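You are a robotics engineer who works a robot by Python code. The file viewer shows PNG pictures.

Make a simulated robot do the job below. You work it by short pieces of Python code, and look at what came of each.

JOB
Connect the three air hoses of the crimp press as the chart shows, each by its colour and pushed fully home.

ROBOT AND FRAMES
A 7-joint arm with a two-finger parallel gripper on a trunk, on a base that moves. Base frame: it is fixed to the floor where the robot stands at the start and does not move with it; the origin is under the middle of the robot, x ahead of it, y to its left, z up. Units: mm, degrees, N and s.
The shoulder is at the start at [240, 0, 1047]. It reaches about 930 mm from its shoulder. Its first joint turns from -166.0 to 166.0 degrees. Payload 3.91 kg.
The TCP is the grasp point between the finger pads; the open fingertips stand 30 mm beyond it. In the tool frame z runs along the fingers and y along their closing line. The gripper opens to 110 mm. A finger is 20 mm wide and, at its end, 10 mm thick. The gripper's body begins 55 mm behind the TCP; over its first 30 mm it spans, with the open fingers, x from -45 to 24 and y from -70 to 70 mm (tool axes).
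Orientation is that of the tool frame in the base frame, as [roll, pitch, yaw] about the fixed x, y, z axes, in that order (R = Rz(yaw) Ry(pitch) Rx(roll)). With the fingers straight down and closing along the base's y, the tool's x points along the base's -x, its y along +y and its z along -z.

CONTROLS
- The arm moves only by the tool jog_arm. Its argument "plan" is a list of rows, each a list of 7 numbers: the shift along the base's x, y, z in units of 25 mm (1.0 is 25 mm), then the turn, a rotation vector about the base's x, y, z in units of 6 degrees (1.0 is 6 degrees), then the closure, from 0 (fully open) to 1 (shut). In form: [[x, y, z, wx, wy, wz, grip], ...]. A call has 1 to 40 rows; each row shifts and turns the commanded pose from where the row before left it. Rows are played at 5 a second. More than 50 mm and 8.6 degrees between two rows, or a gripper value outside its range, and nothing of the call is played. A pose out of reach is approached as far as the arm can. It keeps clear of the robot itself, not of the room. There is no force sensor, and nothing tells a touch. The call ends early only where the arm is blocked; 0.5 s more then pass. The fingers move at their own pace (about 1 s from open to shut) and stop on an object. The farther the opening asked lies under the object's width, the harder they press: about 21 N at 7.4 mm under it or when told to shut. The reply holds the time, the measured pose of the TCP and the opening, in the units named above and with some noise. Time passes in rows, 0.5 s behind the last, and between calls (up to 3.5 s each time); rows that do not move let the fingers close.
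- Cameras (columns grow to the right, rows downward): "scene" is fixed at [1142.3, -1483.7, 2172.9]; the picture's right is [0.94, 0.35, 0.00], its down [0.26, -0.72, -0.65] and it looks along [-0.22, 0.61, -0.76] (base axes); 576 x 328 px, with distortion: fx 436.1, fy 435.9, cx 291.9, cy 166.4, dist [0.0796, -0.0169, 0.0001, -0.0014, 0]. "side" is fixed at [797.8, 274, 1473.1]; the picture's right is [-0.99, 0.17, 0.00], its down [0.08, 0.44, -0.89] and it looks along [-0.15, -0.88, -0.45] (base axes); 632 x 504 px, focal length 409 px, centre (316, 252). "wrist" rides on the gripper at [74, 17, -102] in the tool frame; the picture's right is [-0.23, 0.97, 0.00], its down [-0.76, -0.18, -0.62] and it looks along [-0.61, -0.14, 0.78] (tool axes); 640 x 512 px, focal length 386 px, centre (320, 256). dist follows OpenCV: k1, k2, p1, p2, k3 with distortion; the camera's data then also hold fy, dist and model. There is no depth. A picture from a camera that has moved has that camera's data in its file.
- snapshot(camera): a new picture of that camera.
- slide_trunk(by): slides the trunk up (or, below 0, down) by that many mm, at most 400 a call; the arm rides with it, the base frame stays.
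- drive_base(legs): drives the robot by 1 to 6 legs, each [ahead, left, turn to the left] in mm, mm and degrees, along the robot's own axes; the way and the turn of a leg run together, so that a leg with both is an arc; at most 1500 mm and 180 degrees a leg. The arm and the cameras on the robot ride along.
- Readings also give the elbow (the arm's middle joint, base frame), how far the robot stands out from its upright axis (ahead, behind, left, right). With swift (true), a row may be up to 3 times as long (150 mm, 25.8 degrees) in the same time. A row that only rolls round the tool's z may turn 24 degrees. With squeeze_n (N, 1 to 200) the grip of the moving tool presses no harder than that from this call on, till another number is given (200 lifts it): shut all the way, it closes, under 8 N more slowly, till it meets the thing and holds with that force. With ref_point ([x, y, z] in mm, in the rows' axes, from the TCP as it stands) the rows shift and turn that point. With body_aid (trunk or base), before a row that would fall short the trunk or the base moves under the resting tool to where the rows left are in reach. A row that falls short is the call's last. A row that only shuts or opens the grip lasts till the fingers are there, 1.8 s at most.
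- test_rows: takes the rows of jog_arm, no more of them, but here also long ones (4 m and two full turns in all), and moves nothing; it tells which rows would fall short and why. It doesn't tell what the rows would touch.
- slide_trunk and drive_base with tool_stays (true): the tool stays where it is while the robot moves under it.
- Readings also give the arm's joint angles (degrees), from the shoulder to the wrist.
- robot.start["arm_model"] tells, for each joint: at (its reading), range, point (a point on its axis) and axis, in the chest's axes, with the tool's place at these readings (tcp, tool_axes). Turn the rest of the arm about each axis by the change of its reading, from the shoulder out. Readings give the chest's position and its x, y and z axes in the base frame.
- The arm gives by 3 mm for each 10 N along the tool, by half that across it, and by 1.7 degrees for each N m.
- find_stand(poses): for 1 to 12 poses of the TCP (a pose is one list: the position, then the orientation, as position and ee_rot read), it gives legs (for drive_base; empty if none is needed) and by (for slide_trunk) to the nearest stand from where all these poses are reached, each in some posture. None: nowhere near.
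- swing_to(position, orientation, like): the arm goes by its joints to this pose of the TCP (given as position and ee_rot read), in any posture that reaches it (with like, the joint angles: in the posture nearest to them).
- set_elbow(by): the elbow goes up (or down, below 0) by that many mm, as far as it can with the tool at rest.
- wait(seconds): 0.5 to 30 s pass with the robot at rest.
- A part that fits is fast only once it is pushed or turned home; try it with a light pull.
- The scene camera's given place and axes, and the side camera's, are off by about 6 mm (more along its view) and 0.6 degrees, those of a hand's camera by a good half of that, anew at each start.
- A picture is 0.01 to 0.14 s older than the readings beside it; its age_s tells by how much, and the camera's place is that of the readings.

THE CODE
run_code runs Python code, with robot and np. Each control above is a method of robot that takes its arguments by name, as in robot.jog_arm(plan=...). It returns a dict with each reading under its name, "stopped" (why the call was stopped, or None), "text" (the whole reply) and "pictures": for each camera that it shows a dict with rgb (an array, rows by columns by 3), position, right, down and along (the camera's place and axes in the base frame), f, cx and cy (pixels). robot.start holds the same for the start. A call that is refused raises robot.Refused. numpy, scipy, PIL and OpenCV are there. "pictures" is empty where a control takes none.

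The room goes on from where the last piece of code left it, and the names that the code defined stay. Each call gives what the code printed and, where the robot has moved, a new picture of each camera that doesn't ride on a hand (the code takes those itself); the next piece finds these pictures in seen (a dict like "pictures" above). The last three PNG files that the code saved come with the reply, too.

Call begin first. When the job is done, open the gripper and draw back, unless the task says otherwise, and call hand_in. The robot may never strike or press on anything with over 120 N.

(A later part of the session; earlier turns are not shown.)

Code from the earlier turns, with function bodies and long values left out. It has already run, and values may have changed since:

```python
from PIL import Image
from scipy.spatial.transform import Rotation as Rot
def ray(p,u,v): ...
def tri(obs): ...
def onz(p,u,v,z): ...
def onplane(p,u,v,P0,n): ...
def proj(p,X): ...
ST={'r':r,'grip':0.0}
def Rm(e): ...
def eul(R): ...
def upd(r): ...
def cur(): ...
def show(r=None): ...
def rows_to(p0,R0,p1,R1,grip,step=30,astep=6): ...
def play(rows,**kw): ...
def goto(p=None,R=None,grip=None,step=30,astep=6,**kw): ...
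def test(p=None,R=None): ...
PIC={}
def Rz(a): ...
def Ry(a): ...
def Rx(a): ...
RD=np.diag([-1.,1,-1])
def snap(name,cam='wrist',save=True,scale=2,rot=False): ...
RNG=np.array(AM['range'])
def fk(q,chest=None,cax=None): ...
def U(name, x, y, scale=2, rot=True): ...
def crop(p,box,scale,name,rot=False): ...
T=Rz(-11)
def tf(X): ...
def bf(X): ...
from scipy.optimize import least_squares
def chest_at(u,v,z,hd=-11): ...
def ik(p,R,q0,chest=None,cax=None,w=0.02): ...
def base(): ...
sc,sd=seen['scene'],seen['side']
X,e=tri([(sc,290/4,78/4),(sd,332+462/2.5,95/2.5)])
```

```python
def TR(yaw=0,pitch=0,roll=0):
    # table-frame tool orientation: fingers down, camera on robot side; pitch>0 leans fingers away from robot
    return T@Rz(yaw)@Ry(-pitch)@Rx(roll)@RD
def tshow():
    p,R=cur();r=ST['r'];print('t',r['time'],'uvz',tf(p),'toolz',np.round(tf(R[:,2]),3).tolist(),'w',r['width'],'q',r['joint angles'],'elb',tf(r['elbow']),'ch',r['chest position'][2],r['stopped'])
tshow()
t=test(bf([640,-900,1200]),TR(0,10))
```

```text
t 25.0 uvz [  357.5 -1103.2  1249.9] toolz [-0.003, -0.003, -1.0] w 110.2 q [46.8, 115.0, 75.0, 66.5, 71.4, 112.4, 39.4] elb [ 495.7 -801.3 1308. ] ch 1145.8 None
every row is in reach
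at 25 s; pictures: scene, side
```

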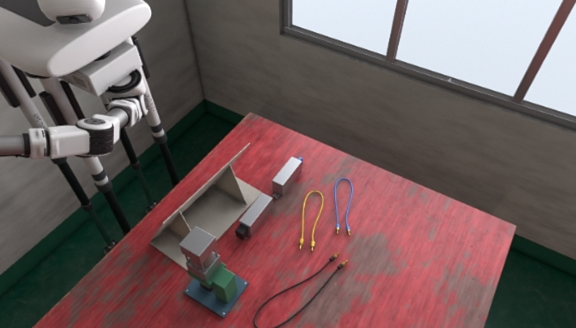

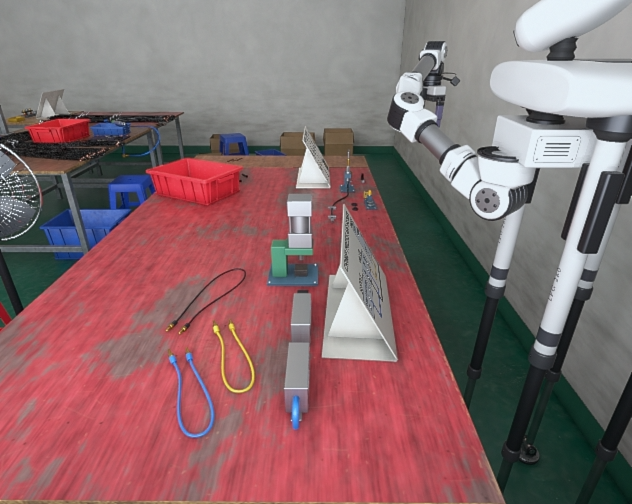

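```python
goto(bf([640,-900,1200]),TR(0,10));tshow()
p=snap('b1',rot=True)
t=test(bf([740,-560,1150]),TR(0,0))
if 'every' in t['text']:
    goto(bf([740,-560,1150]),TR(0,0));tshow()
    p=snap('b2',rot=True)
```

```text
t 27.8 uvz [ 639.8 -900.8 1197.7] toolz [0.17, -0.001, -0.985] w 110.2 q [-3.1, 110.4, 69.7, 95.9, 76.7, 108.2, 83.3] elb [ 635.5 -556.1 1281.9] ch 1146.4 None
every row is in reach
t 30.7 uvz [ 738.  -559.9 1150.5] toolz [0.003, 0.003, -1.0] w 110.2 q [-54.4, 106.2, 69.8, 106.3, 68.4, 103.9, 122.7] elb [ 524.7 -287.  1257.2] ch 1145.2 None
at 31 s; pictures: scene, side, b1.png, b2.png
```

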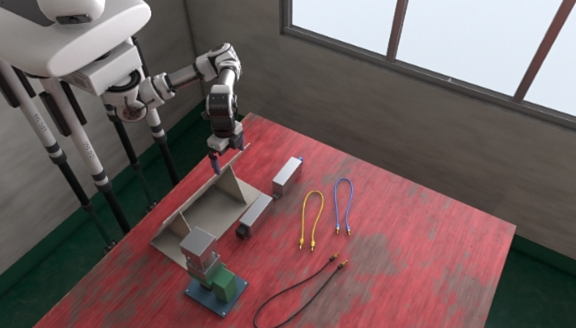

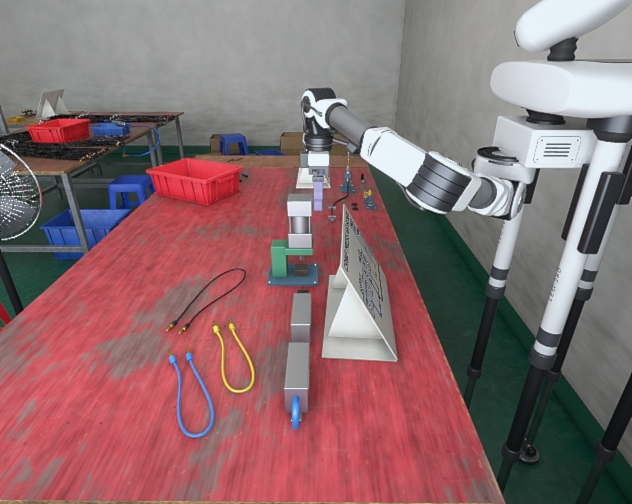

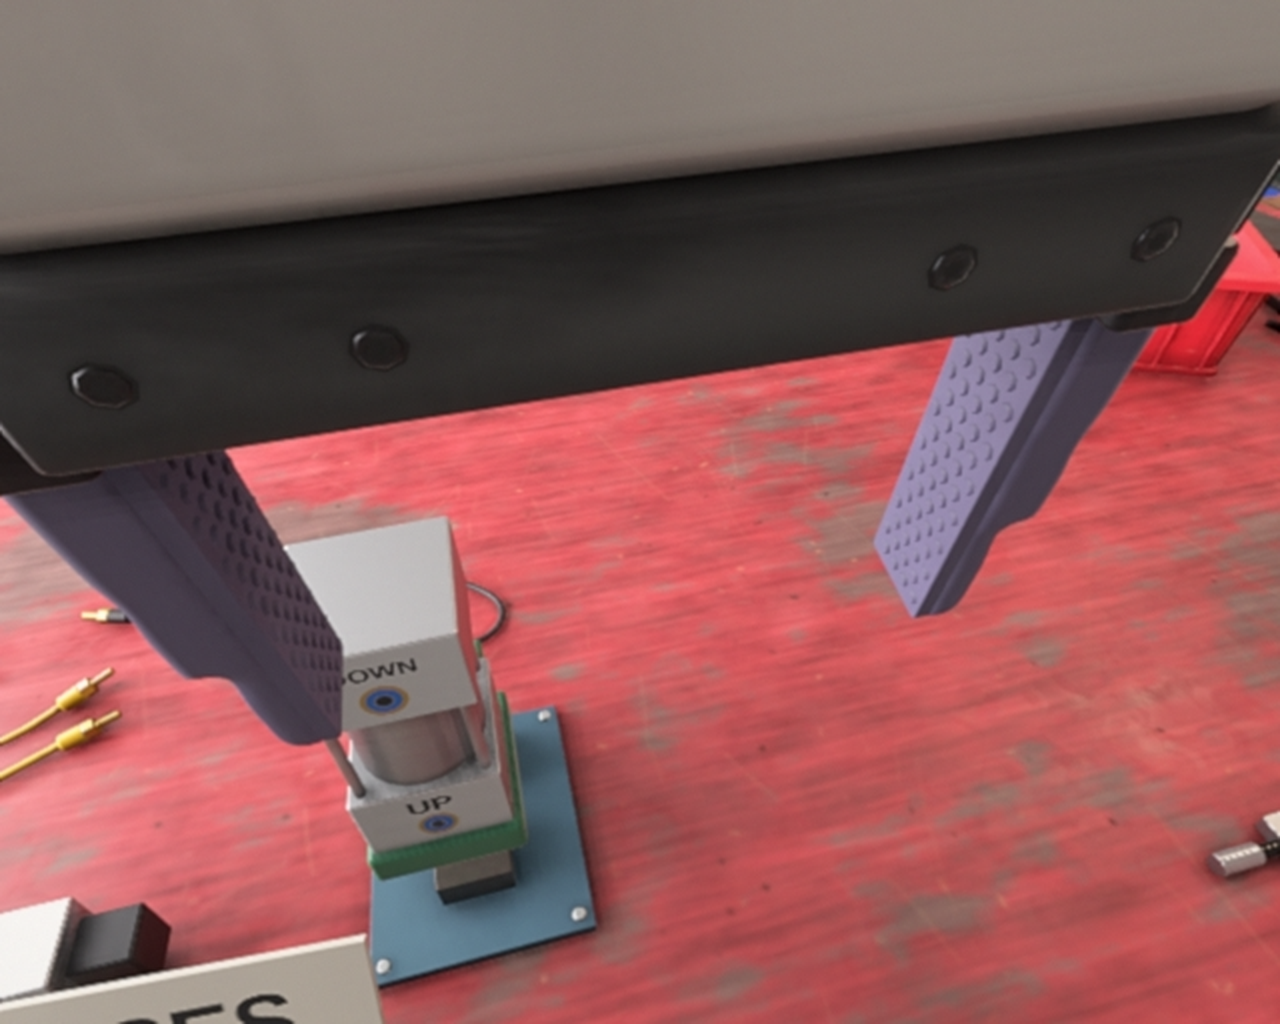

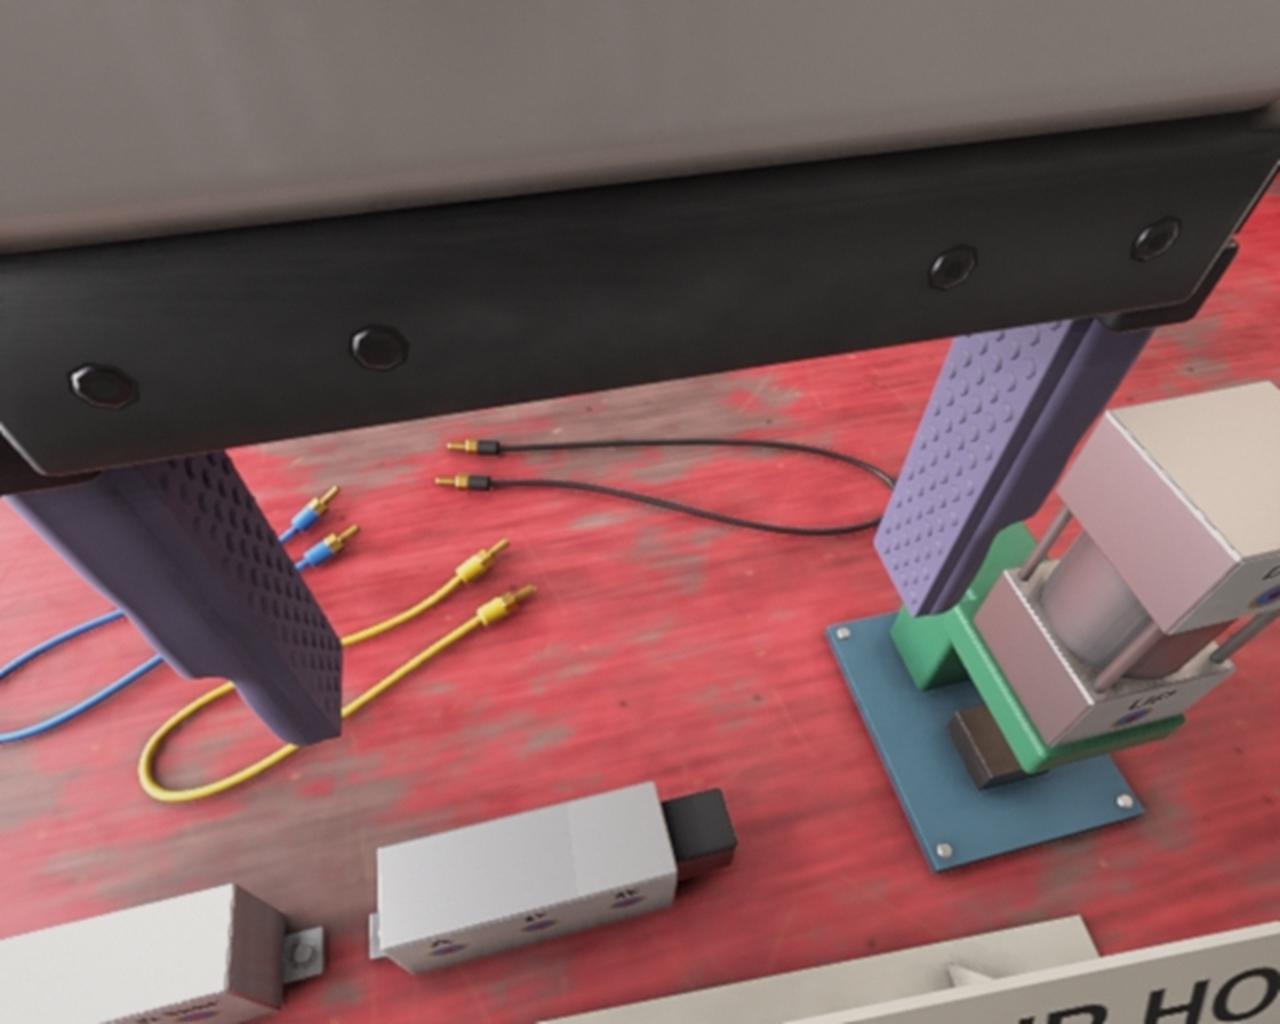

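```python
def tt(name,*obs):
    X,e=tri([U(*o) for o in obs]);print(name,tf(X),e);return tf(X)
tt('UP',('b1',438,823),('b2',1132,717))
tt('DOWN',('b1',384,700),('b2',1270,597),('a1',878,408))
tt('bolt FL',('b1',383,966),('b2',943,850))
tt('bolt FR',('b1',578,913),('b2',1125,801))
tt('base FL',('b1',379,985),('b2',940,870))
tt('y1 tip',('b1',119,714),('b2',535,589))
tt('y2 tip',('b1',112,670),('b2',507,542),('a1',517,518))
tt('k1 tip',('b1',82,616),('b2',436,482),('a1',472,490))
tt('k2 tip',('b2',447,446),('a1',478,472))
tt('b1 tip',('b2',357,528),('a1',421,517))
tt('b2 tip',('b2',338,487),('a1',409,496))
tt('valve top rr',('b1',72,897),('b2',654,782))
tt('sol',('b1',143,904),('b2',720,789))
for n,a in dict(base_r=(1079,916),base_l=(540,1022)).items(): print(n,tf(onz(*U('b2',*a),759)))
for n,a in dict(fl=(381,948),fr=(671,872),rl=(378,849),sup_r=(232,885),sup_f=(232,993)).items(): print(n,tf(onz(*U('b2',*a),827)))
for n,a in dict(t1=('b2',1278,925),t2=('b2',800,1020),t3=('b1',364,937),t4=('b1',2,1003),t5=('a1',297,563),t6=('a1',890,474)).items(): print(n,tf(onz(*U(*a),1022)))
for n,a in dict(t1=('a1',377,1018),t2=('a1',990,893)).items(): print(n,tf(onz(*U(*a),756)))
```

```text
UP [ 762.7 -808.   901. ] [0.8 0.8]
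DOWN [ 764.  -808.  1008.2] [1.5 2.  0.6]
bolt FL [ 751.3 -746.1  770.3] [0.8 0.8]
bolt FR [ 751.7 -867.6  771.5] [1.1 1.1]
base FL [ 743.1 -742.1  763.8] [1.3 1.3]
y1 tip [ 987.9 -538.1  773.9] [1.2 1.2]
y2 tip [1035.8 -521.4  773.5] [2.2 1.9 1.8]
k1 tip [1116.2 -472.2  768.1] [1.  1.6 1.3]
k2 tip [1152.9 -483.1  769.5] [2.4 2.4]
b1 tip [1082.6 -407.8  765.6] [0.3 0.3]
b2 tip [1126.7 -394.   769.5] [0.3 0.3]
valve top rr [ 809.1 -583.4  832. ] [0.8 0.8]
sol [ 800.6 -619.3  820.8] [0.7 0.7]
base_r [ 701.3 -809.8  759. ]
base_l [ 722.3 -499.5  759. ]
fl [ 762.3 -434.7  827. ]
fr [ 763.1 -581.   827. ]
rl [ 809.5 -434.4  827. ]
sup_r [ 809.  -361.3  827. ]
sup_f [ 759.5 -365.6  827. ]
t1 [ 667.9 -718.3 1022. ]
t2 [ 677.3 -586.4 1022. ]
t3 [ 663.6 -806.8 1022. ]
t4 [ 671.5 -697.1 1022. ]
t5 [ 688.9 -394.5 1022. ]
t6 [ 664.3 -765.2 1022. ]
t1 [ 541.4 -377.3  756. ]
t2 [ 514.4 -800.2  756. ]
at 31 s; pictures: none, as the robot has not moved
```

```python
goto(bf([600,-560,1150]),TR(0,0));tshow()
p=snap('b3',rot=True)
t=test(bf([540,-900,1150]),TR(-50,0))
if 'every' in t['text']:
    goto(bf([540,-900,1150]),TR(-50,0));tshow()
    p=snap('b4',rot=True)
```

```text
t 32.1 uvz [ 599.2 -562.7 1151.3] toolz [0.003, 0.002, -1.0] w 110.2 q [-66.5, 104.9, 58.0, 130.1, 57.6, 103.0, 108.3] elb [ 464.8 -241.5 1252.9] ch 1145.2 None
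every row is in reach
t 34.9 uvz [ 541.4 -897.1 1149.3] toolz [-0.003, 0.006, -1.0] w 110.2 q [-4.4, 112.5, 73.5, 108.5, 63.0, 97.6, 120.8] elb [ 627.8 -552.9 1293.3] ch 1146.7 None
at 35 s; pictures: scene, side, b3.png, b4.png
```

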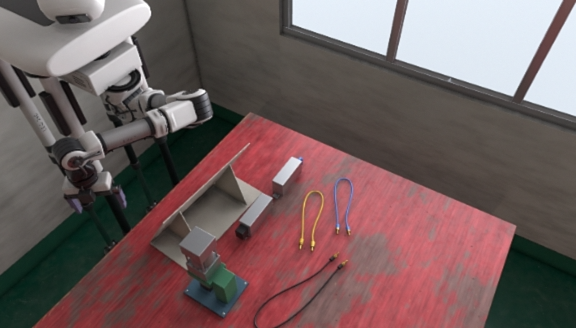

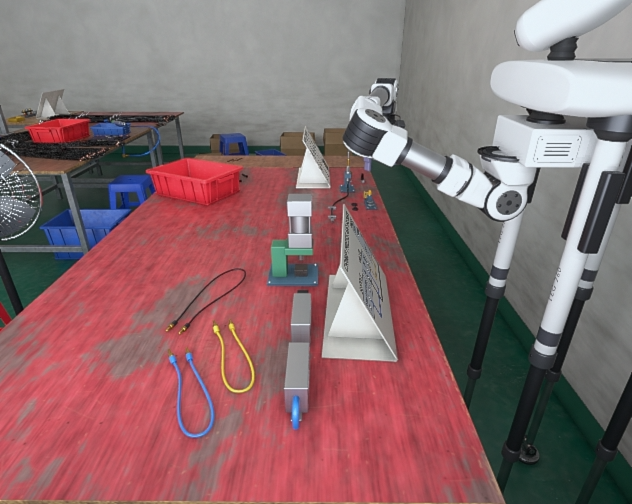

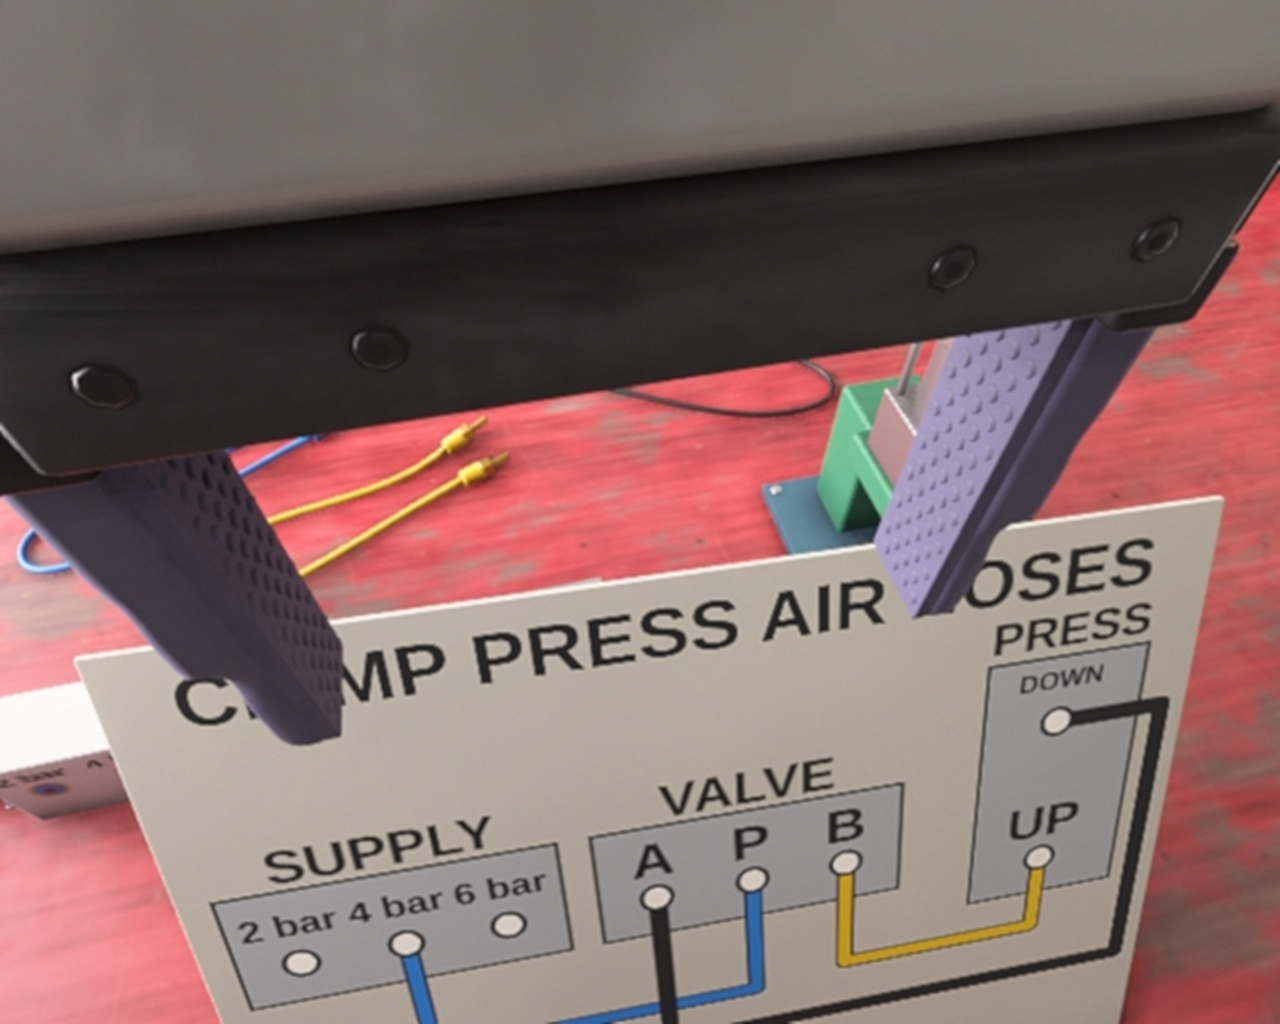

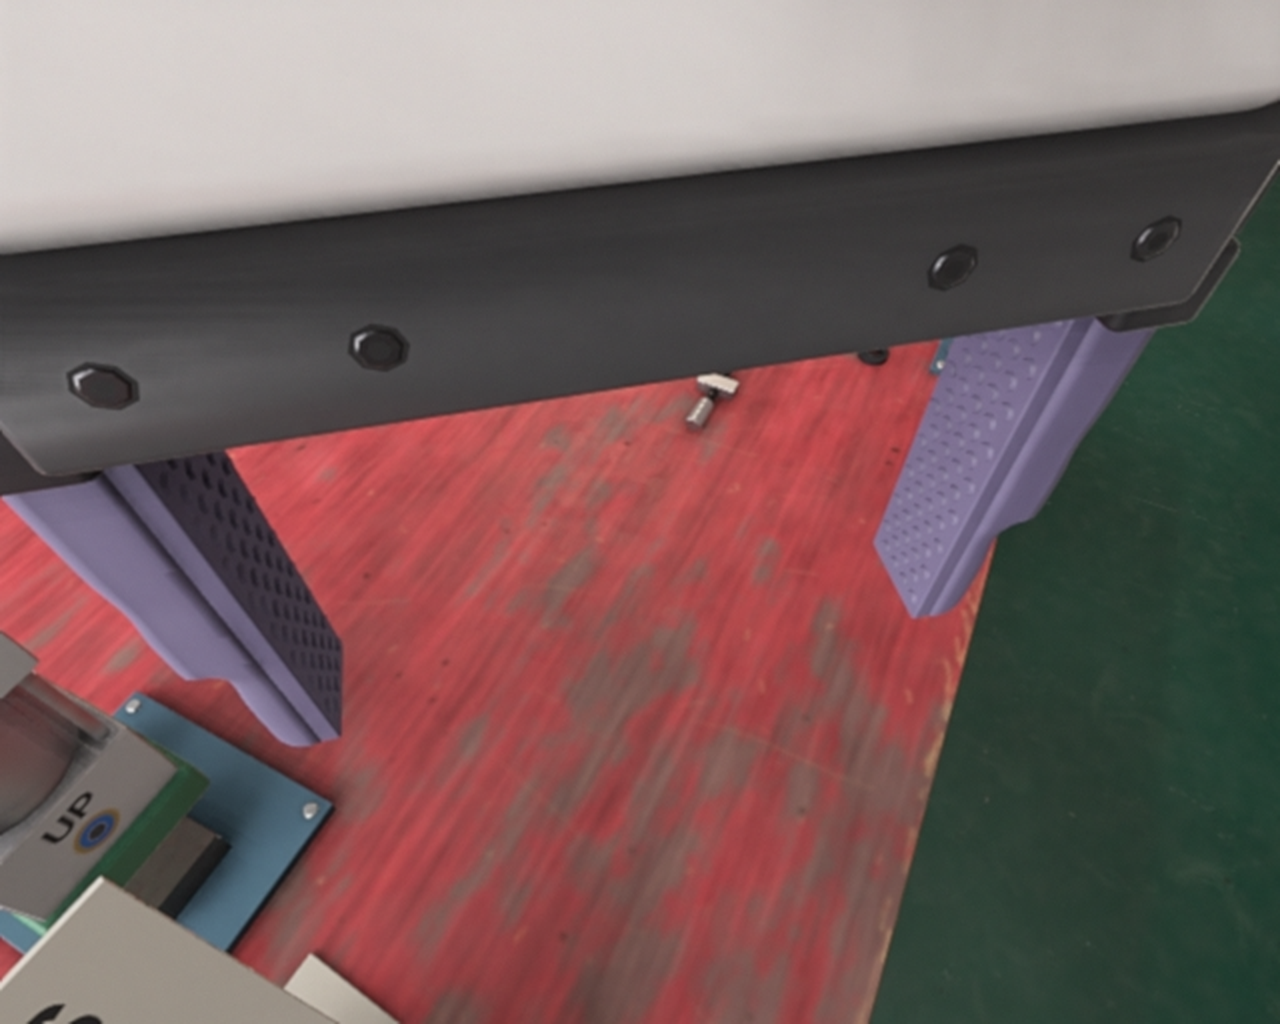

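```python
cR=tt('top right',('b1',364,939),('b3',1222,499),('b4',101,880))
cL=tt('top left',('b3',77,660),('a1',297,564))
c1=tt('2bar',('a2',1148,1002),('a1',394,790),('b3',301,963))
c2=tt('UPc',('a1',891,728),('b3',1038,857))
c3=tt('DOWNc',('a1',880,618),('b3',1056,721))
c4=tt('Pc',('a1',690,737),('b3',752,880))
c5=tt('bl',('a2',958,896),('a1',377,1018))
tt('base rear right',('b2',1079,916),('b4',313,954))
tt('clamp',('b1',1218,866),('b4',692,424))
tt('UP',('b1',438,823),('b2',1132,717),('b4',97,832))
for a in [(872,360),(935,375),(990,560),(870,1020)]: print(tf(onz(*U('b4',*a),759)))
P=np.array([cR,cL,c1,c2,c3,c4,c5]);m=P.mean(0);n=np.linalg.svd(P-m)[2][2];print(m,np.round(n,3).tolist(),(P-m)@n)
```

```text
top right [ 662.4 -808.  1022.3] [1.1 2.  2. ]
top left [ 682.8 -395.6 1026.8] [1.4 1.4]
2bar [ 609.2 -422.8  891.7] [3.1 2.3 0.8]
UPc [ 579.7 -742.6  878.6] [0.6 0.6]
DOWNc [ 617.  -744.7  944. ] [0.2 0.2]
Pc [ 597.  -609.8  894.9] [0.5 0.5]
bl [ 538.9 -380.6  758.3] [2.7 2.7]
base rear right [ 703.  -811.3  758.4] [1.9 1.9]
clamp [  675.7 -1257.2   791.4] [0.1 0.1]
UP [ 763.4 -809.1  900.7] [1.1 1.5 2. ]
[  568.8 -1444.    759. ]
[  509.5 -1450.1   759. ]
[  420.  -1257.5   759. ]
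[ 416.6 -923.5  759. ]
[ 612.4 -586.3  916.7] [-0.874, 0.051, 0.484] [-3.8  1.6 -0.9  2.2  1.2  1.8 -2. ]
at 35 s; pictures: none, as the robot has not moved
```

```python
CH_YAW=-3.3
RC=T@Rz(CH_YAW)@Ry(29.5)@Rz(90)@RD
dsl=RC[:,2]
top=bf([673.8,-598,1023.5])
pre=top-dsl*70
goto(bf([620,-750,1170]),T@Rz(20)@Ry(10)@RD,grip=0.5);tshow()
t=test(pre,RC)
if 'every' in t['text']:
    goto(pre,RC);tshow()
    p=snap('c1',rot=True)
```

```text
t 37.7 uvz [ 618.9 -750.8 1170.6] toolz [-0.158, -0.063, -0.985] w 54.8 q [-33.8, 112.9, 69.2, 111.8, 51.3, 96.4, 74.0] elb [ 586.8 -391.9 1298.9] ch 1146.4 None
every row is in reach
t 40.4 uvz [ 710.8 -600.3 1083.9] toolz [-0.494, 0.032, -0.869] w 54.8 q [-43.1, 114.3, 94.7, 97.3, 44.1, 102.6, 40.6] elb [ 558.6 -344.3 1294.9] ch 1146.1 None
at 40 s; pictures: scene, side, c1.png
```

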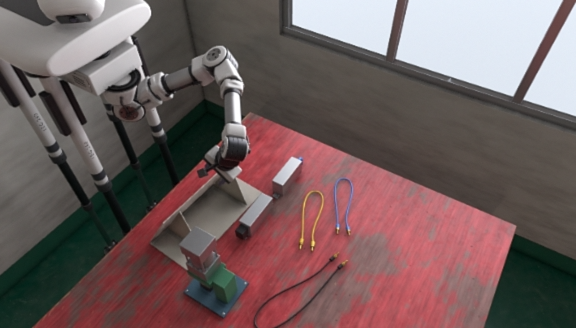

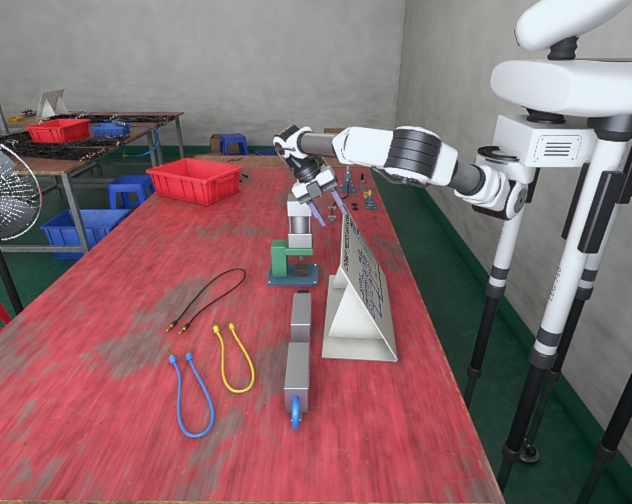

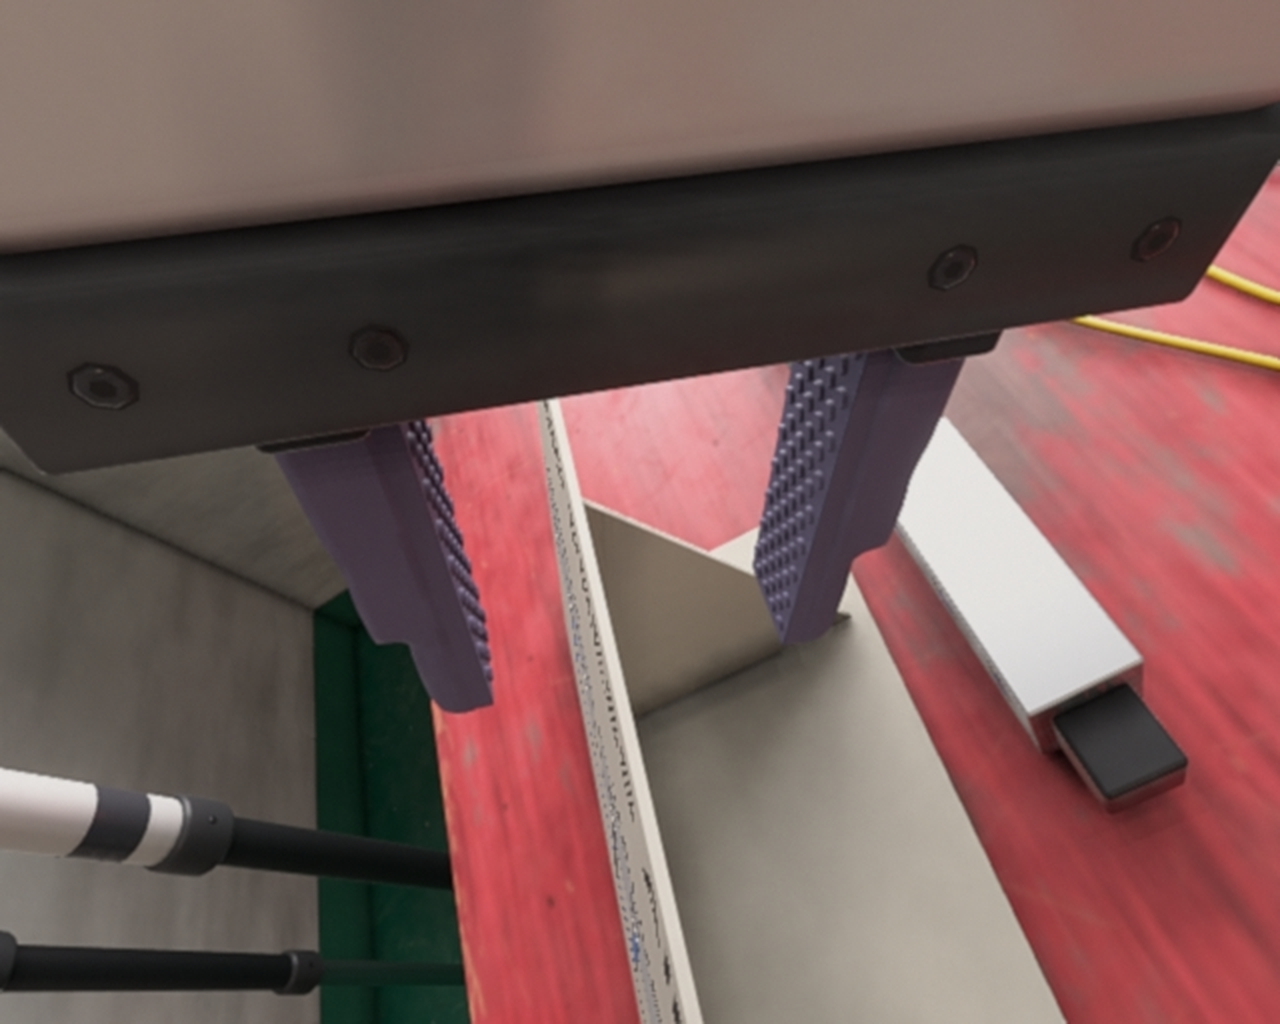

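```python
def toolcam(p):
    R=p['R'];return dict(position=R.T@(p['position']-p['tcp']),right=R.T@p['right'],down=R.T@p['down'],along=R.T@p['along'],f=p['f'],cx=p['cx'],cy=p['cy'])
for k in ['a1','a2','b1','b2','b3','b4','c1']:
    c=toolcam(PIC[k]);print(k,c['position'],np.round(c['along'],4).tolist(),np.round(c['right'],4).tolist())
c=toolcam(PIC['b2'])
def D(uv,scale=2): return np.array([640-uv[0],512-uv[1]])*scale
for a in [(342,640),(341,735),(875,544),(917,616)]:
    print(a,onz(c,*U('b2',*a)[1:],30))
c=toolcam(PIC['c1'])
for a in [(492,705),(786,643),(754,571)]:
    print(a,onz(c,*U('c1',*a)[1:],30))
for a in [(556,402),(628,720),(690,1020)]:
    print(a,onz(c,*U('c1',*a)[1:],70))
```

```text
a1 [  72.8   18.  -101.2] [-0.6073, -0.1427, 0.7816] [-0.2272, 0.9739, 0.0013]
a2 [  74.3   16.9 -102.1] [-0.6056, -0.1392, 0.7835] [-0.2252, 0.9743, -0.001]
b1 [  73.9   17.5 -102.6] [-0.6069, -0.1388, 0.7825] [-0.2268, 0.974, -0.0032]
b2 [  72.3   17.  -102.8] [-0.6062, -0.1437, 0.7822] [-0.2306, 0.9731, 0.0001]
b3 [  72.9   17.7 -100.8] [-0.6069, -0.142, 0.7821] [-0.2274, 0.9738, 0.0004]
b4 [  73.6   17.1 -103.5] [-0.6074, -0.1419, 0.7816] [-0.228, 0.9736, -0.0005]
c1 [  72.6   17.4 -101.2] [-0.6061, -0.1413, 0.7828] [-0.2258, 0.9742, 0.001]
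(342, 640) [-13.1  56.2  30. ]
(341, 735) [ 6.6 56.4 30. ]
(875, 544) [-10.7 -54.1  30. ]
(917, 616) [  7.7 -54.8  30. ]
(492, 705) [ 8.5 29.9 30. ]
(786, 643) [  8.5 -26.3  30. ]
(754, 571) [ -8.7 -25.6  30. ]
(556, 402) [-109.7    2.5   70. ]
(628, 720) [-0.2  3.2 70. ]
(690, 1020) [59.8  4.7 70. ]
at 40 s; pictures: none, as the robot has not moved
```

```python
p0,R0=cur()
gp=p0+R0@np.array([0,1.7,95])
goto(gp,RC,step=12);tshow()
p=snap('c2',rot=True)
goto(grip=0.85);goto(grip=1.0);tshow()
CH_GRIP=cur()
p=snap('c3',rot=True)
sd0=snap('sd0','side',save=False)
```

```text
t 42.5 uvz [ 662.  -597.3 1002.1] toolz [-0.49, 0.023, -0.871] w 54.8 q [-47.3, 110.4, 99.2, 110.4, 49.4, 92.0, 37.1] elb [ 555.  -320.2 1264.9] ch 1145.3 None
t 44.4 uvz [ 661.9 -597.2 1002.4] toolz [-0.499, 0.026, -0.866] w 2.9 q [-47.1, 110.3, 99.3, 110.0, 49.0, 92.4, 37.2] elb [ 555.7 -322.1 1267. ] ch 1145.3 None
at 44 s; pictures: scene, side, c2.png, c3.png
```

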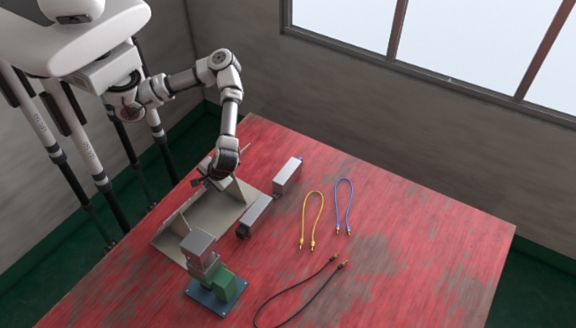

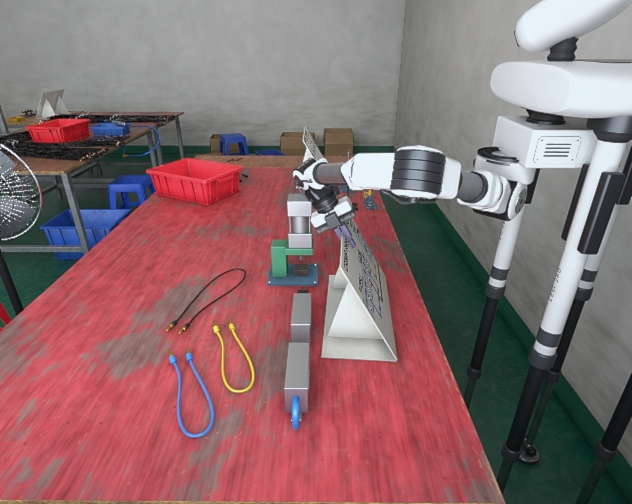

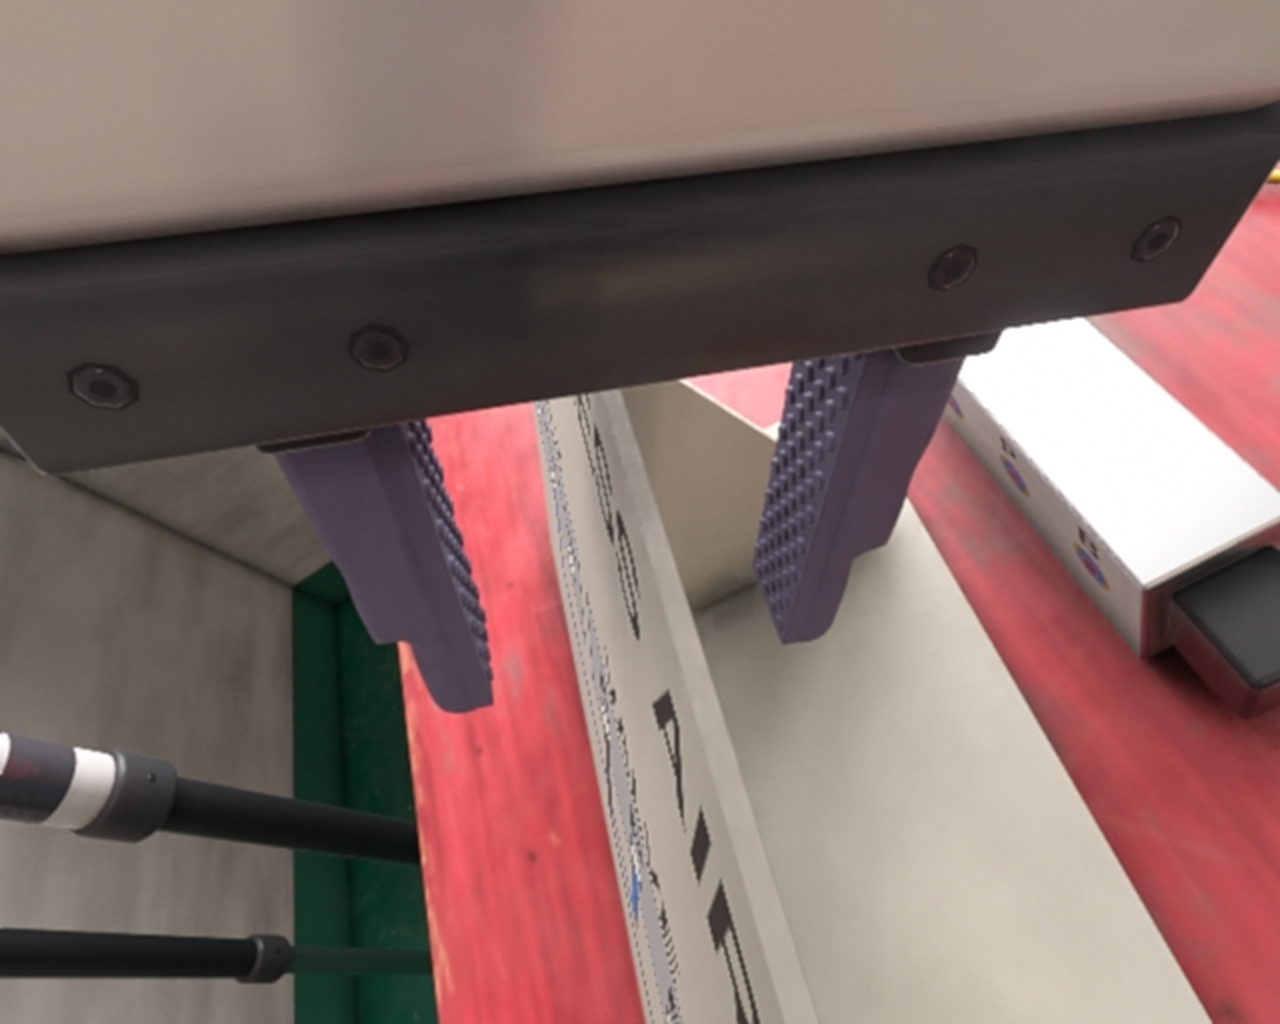

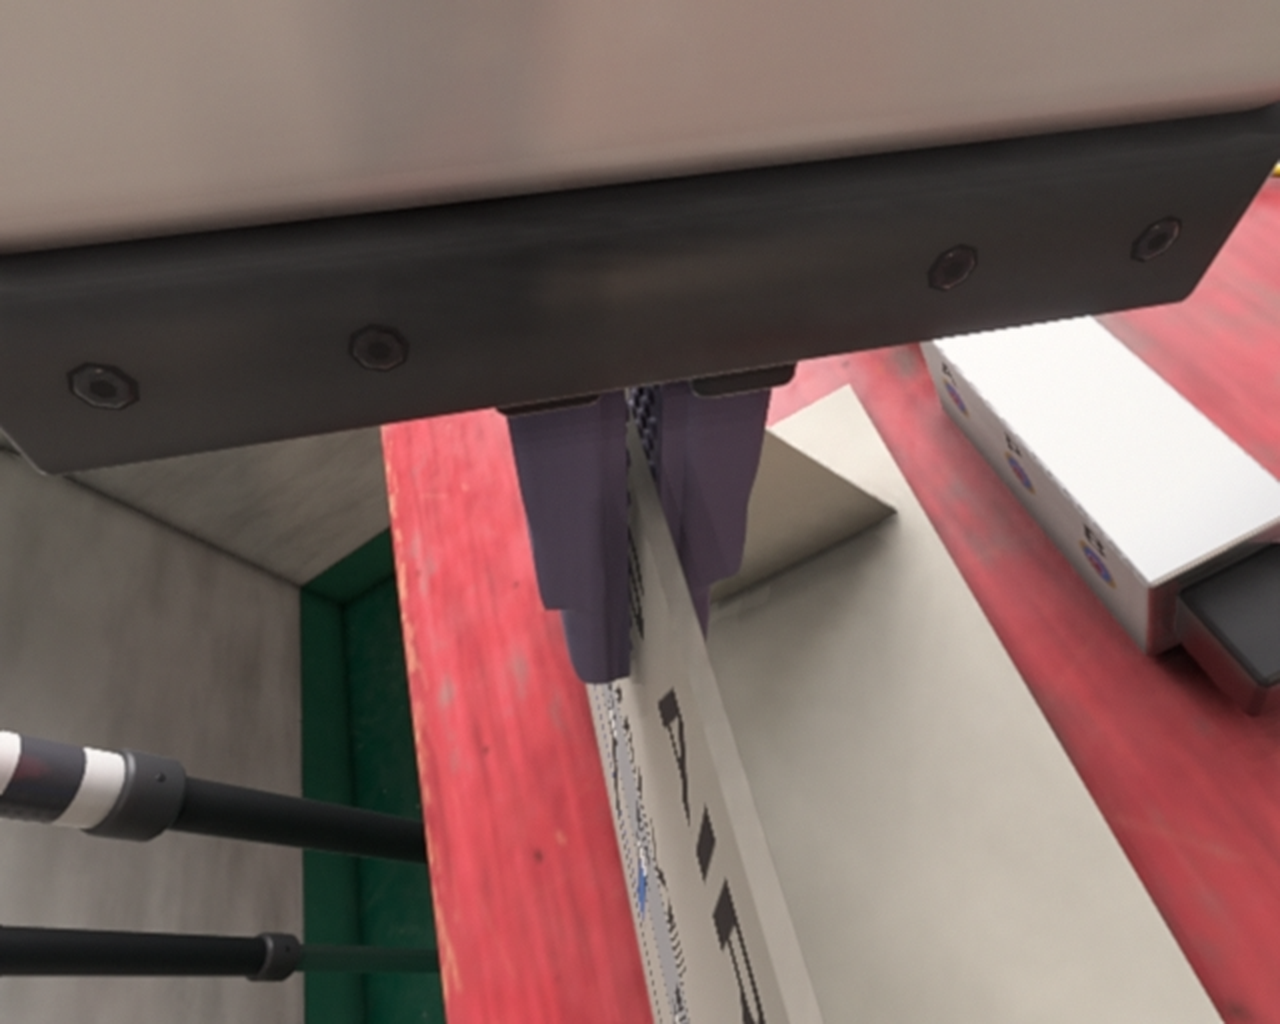

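```python
p0,R0=cur()
goto(p0+[0,0,8],R0,step=2);tshow()
p=snap('c4',rot=True)
sd1=snap('sd1','side',save=False)
a=np.hstack([sd0['rgb'][180:380,290:420],sd1['rgb'][180:380,290:420]])
Image.fromarray(a).resize((260*4,800),Image.BICUBIC).save('cmp.png')
```

```text
t 45.7 uvz [ 660.6 -597.1 1010.8] toolz [-0.486, 0.026, -0.874] w 2.9 q [-47.8, 109.8, 97.4, 110.6, 49.6, 93.3, 36.1] elb [ 551.6 -316.3 1265.9] ch 1145.2 None
at 46 s; pictures: scene, side, c4.png, cmp.png
```

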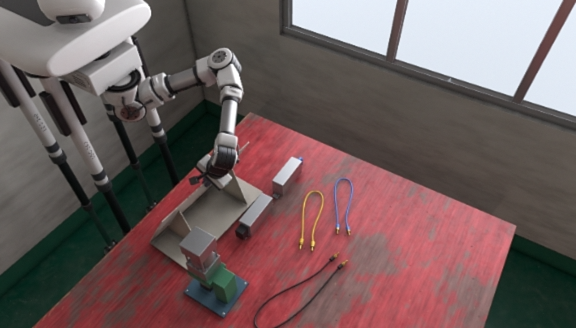

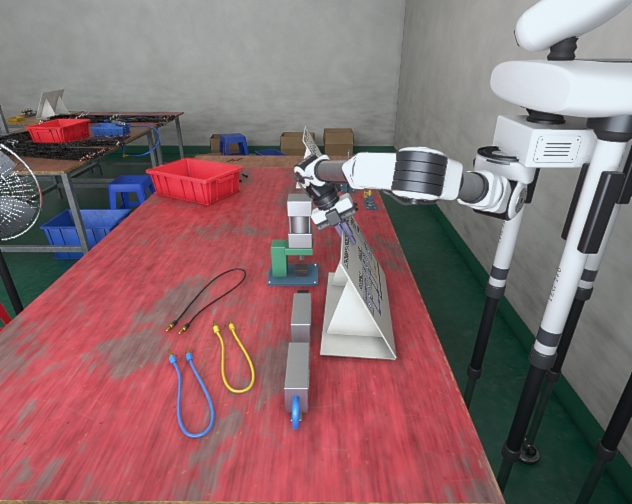

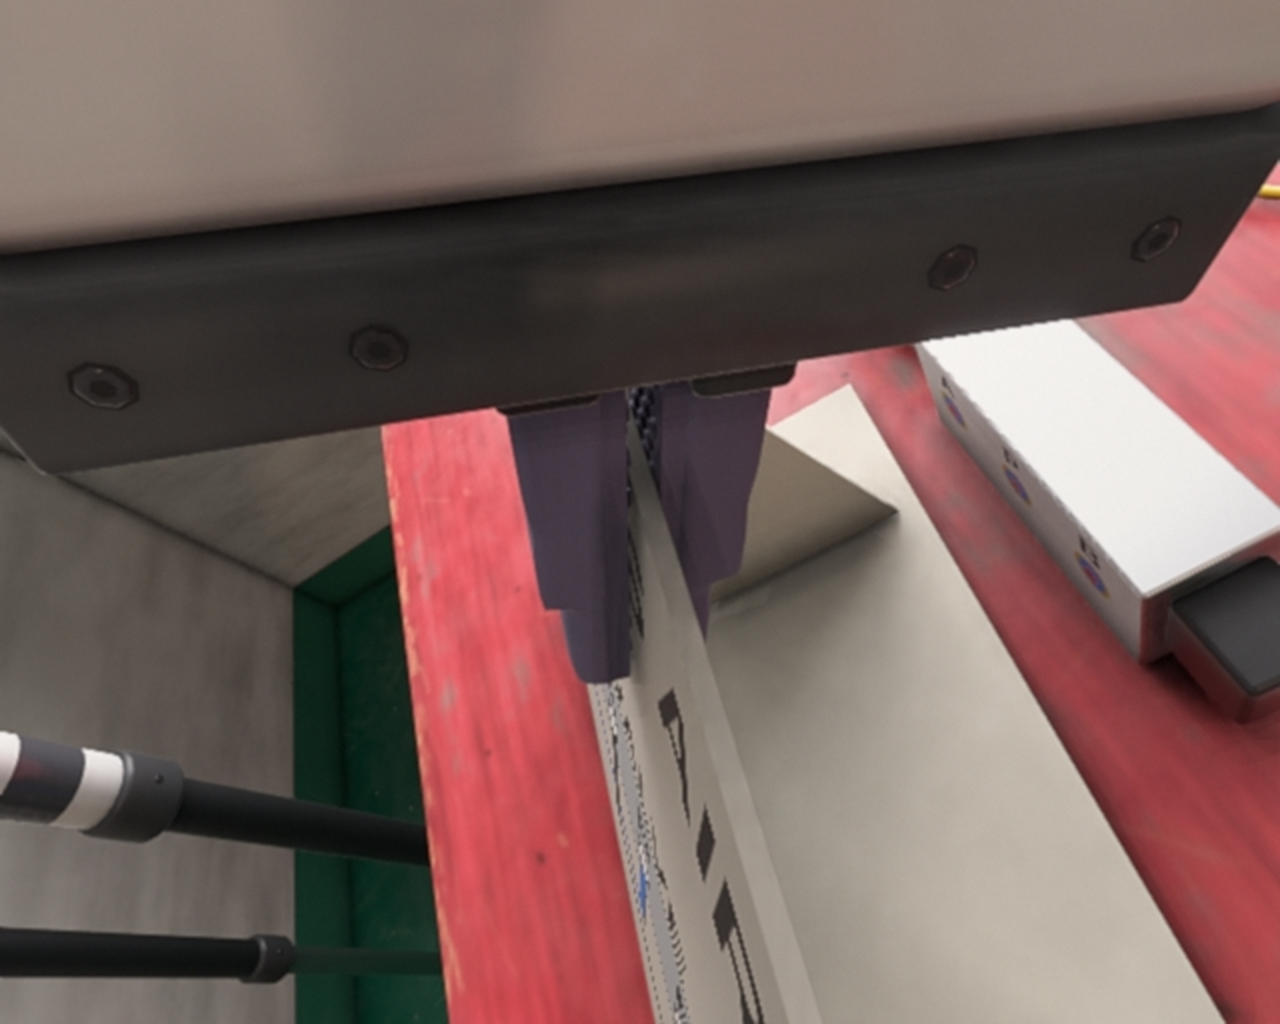

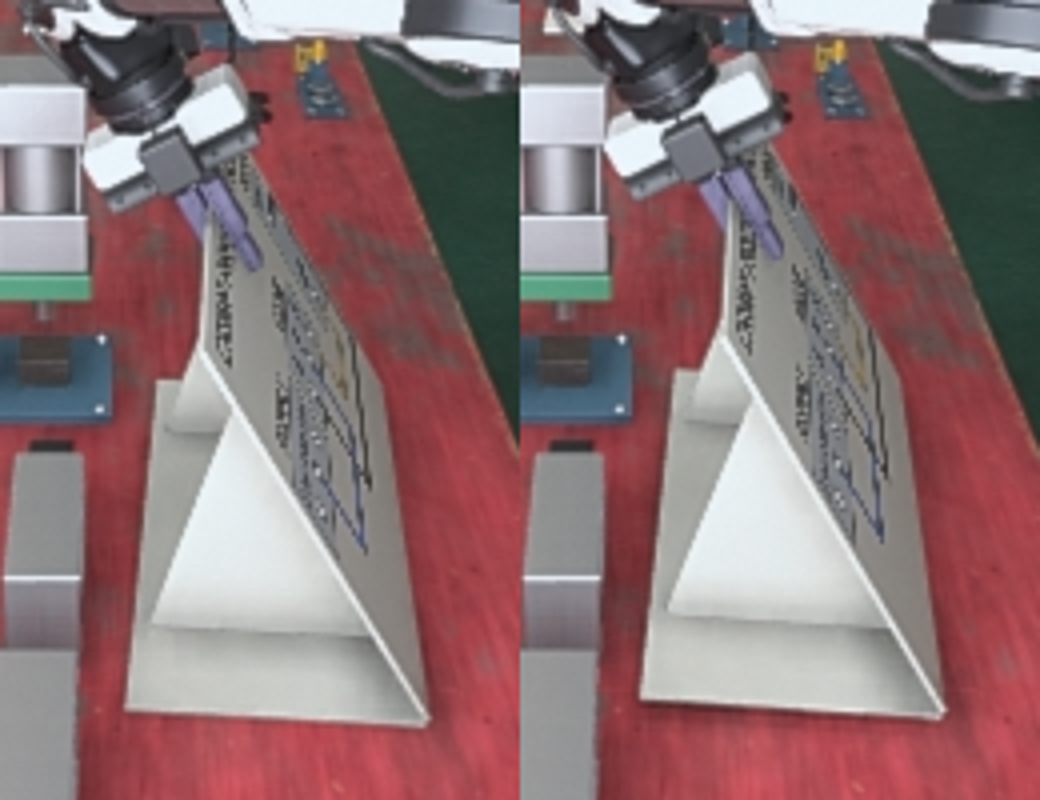

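```python
def path_rows(wps,step=25,astep=5,grip=None):
    p0,R0=cur();rows=[]
    for p,R in wps:
        R=R0 if R is None else R
        rows+=rows_to(p0,R0,p,R,ST['grip'] if grip is None else grip,step,astep);p0,R0=np.array(p,float),R
    return [[float(x) for x in row] for row in rows]
def tpath(wps):
    rows=path_rows(wps,45,8)
    t=robot.test_rows(plan=rows[:40]);print(len(rows),t['text']);return 'every row' in t['text']
CH_P,CH_R=CH_GRIP
print(tf(CH_P))
R90=Rz(93)@CH_R
wps=[(bf([640,-597,1030]),CH_R),(bf([570,-620,1080]),CH_R),(bf([540,-1020,1090]),CH_R),(bf([540,-1050,1090]),R90),(bf([670,-1050,1090]),R90),(bf([670,-1050,1002]),R90)]
tpath(wps)
for a in [(738,388),(697,381),(692,428)]: print(tf(onz(*U('b4',*a),795)))
```

```text
[ 661.9 -597.2 1002.4]
29 every row is in reach
[  657.1 -1311.5   795. ]
[  692.3 -1303.5   795. ]
[  672.5 -1249.7   795. ]
at 46 s; pictures: scene, side
```

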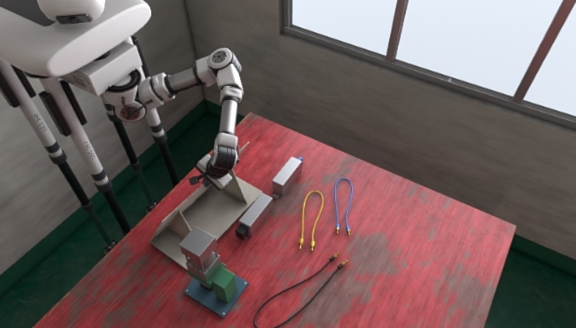

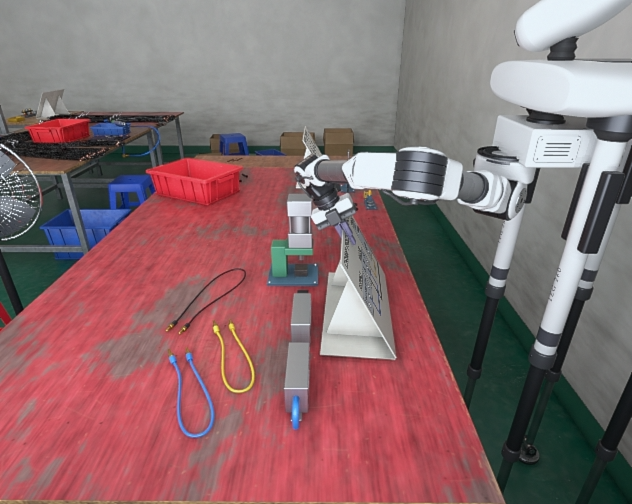

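```python
play(path_rows(wps[:3],step=12));tshow()
p=snap('c5',rot=True,scale=1)
```

```text
t 55.7 uvz [  542.4 -1021.   1088.4] toolz [-0.502, 0.026, -0.864] w 2.9 q [14.7, 107.1, 93.2, 77.5, 42.3, 91.1, 1.2] elb [ 618.3 -666.3 1248.7] ch 1145.6 None
at 56 s; pictures: scene, side, c5.png
```

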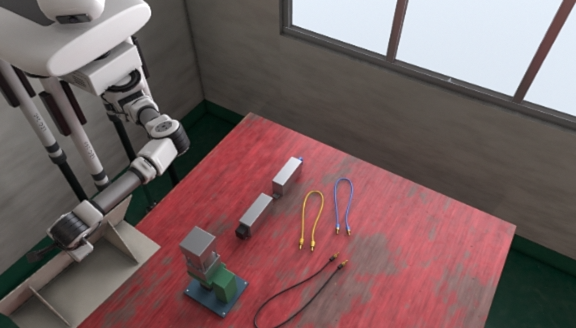

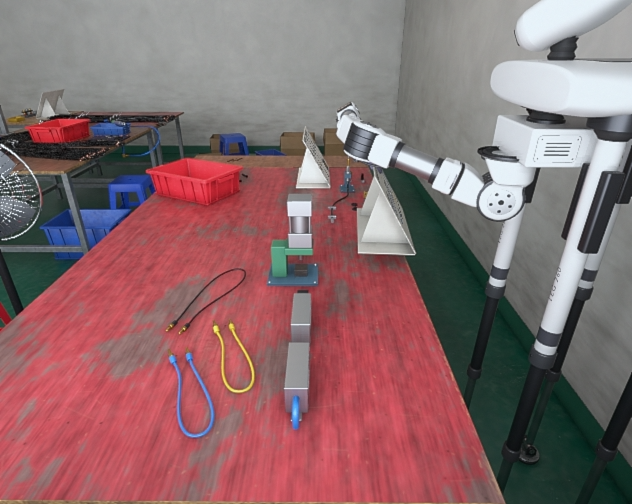

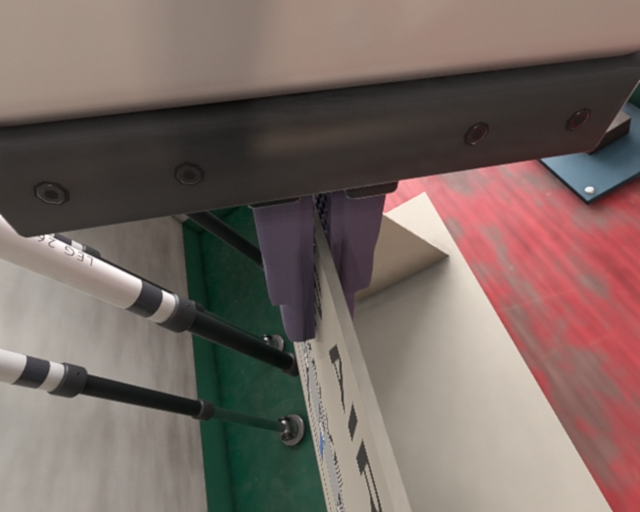

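```python
play(path_rows([wps[3],wps[4],(bf([670,-1050,1015]),R90)],step=12,astep=3.5));tshow()
p=snap('c6',rot=True,scale=1)
```

```text
t 65.5 uvz [  669.  -1049.5  1015.8] toolz [0.003, -0.502, -0.865] w 2.9 q [0.9, 100.1, 92.5, 92.7, 82.1, 57.0, -93.7] elb [ 650.1 -587.8 1206.2] ch 1143.8 None
at 65 s; pictures: scene, side, c6.png
```

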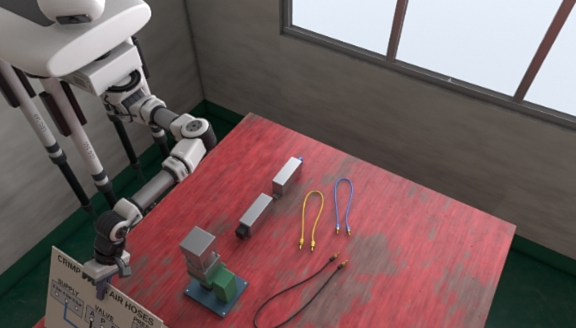

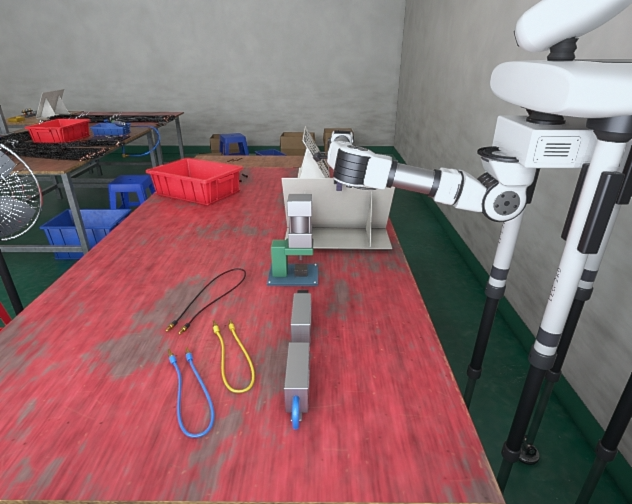

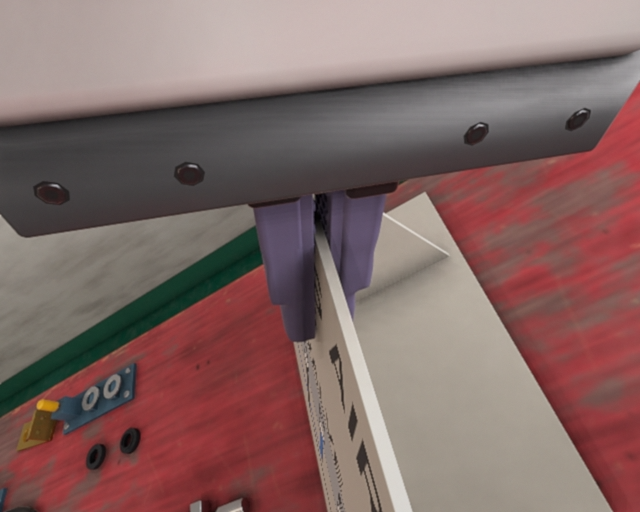

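```python
goto(bf([670,-1050,1001.5]),R90,step=3);tshow()
PARK=cur()
goto(grip=0.9);goto(grip=0.6);tshow()
p=snap('c7',rot=True,scale=1)
p0,R0=cur()
goto(p0-R0[:,2]*100,R0,step=12);tshow()
```

```text
t 66.9 uvz [  670.3 -1049.6  1002.4] toolz [-0.003, -0.498, -0.867] w 2.9 q [1.0, 99.0, 93.5, 92.3, 82.7, 56.4, -92.7] elb [ 651.6 -587.7 1199.2] ch 1143.8 None
t 68.9 uvz [  670.1 -1050.   1002.3] toolz [-0.001, -0.498, -0.867] w 43.9 q [1.1, 98.9, 93.5, 92.3, 82.8, 56.3, -92.8] elb [ 651.6 -587.7 1199.2] ch 1143.8 None
t 71.1 uvz [  669.7 -1001.3  1089.5] toolz [-0.001, -0.5, -0.866] w 43.9 q [-6.9, 105.0, 85.4, 97.7, 75.4, 62.5, -91.4] elb [ 647.8 -538.8 1242. ] ch 1143.8 None
at 71 s; pictures: scene, side, c7.png
```

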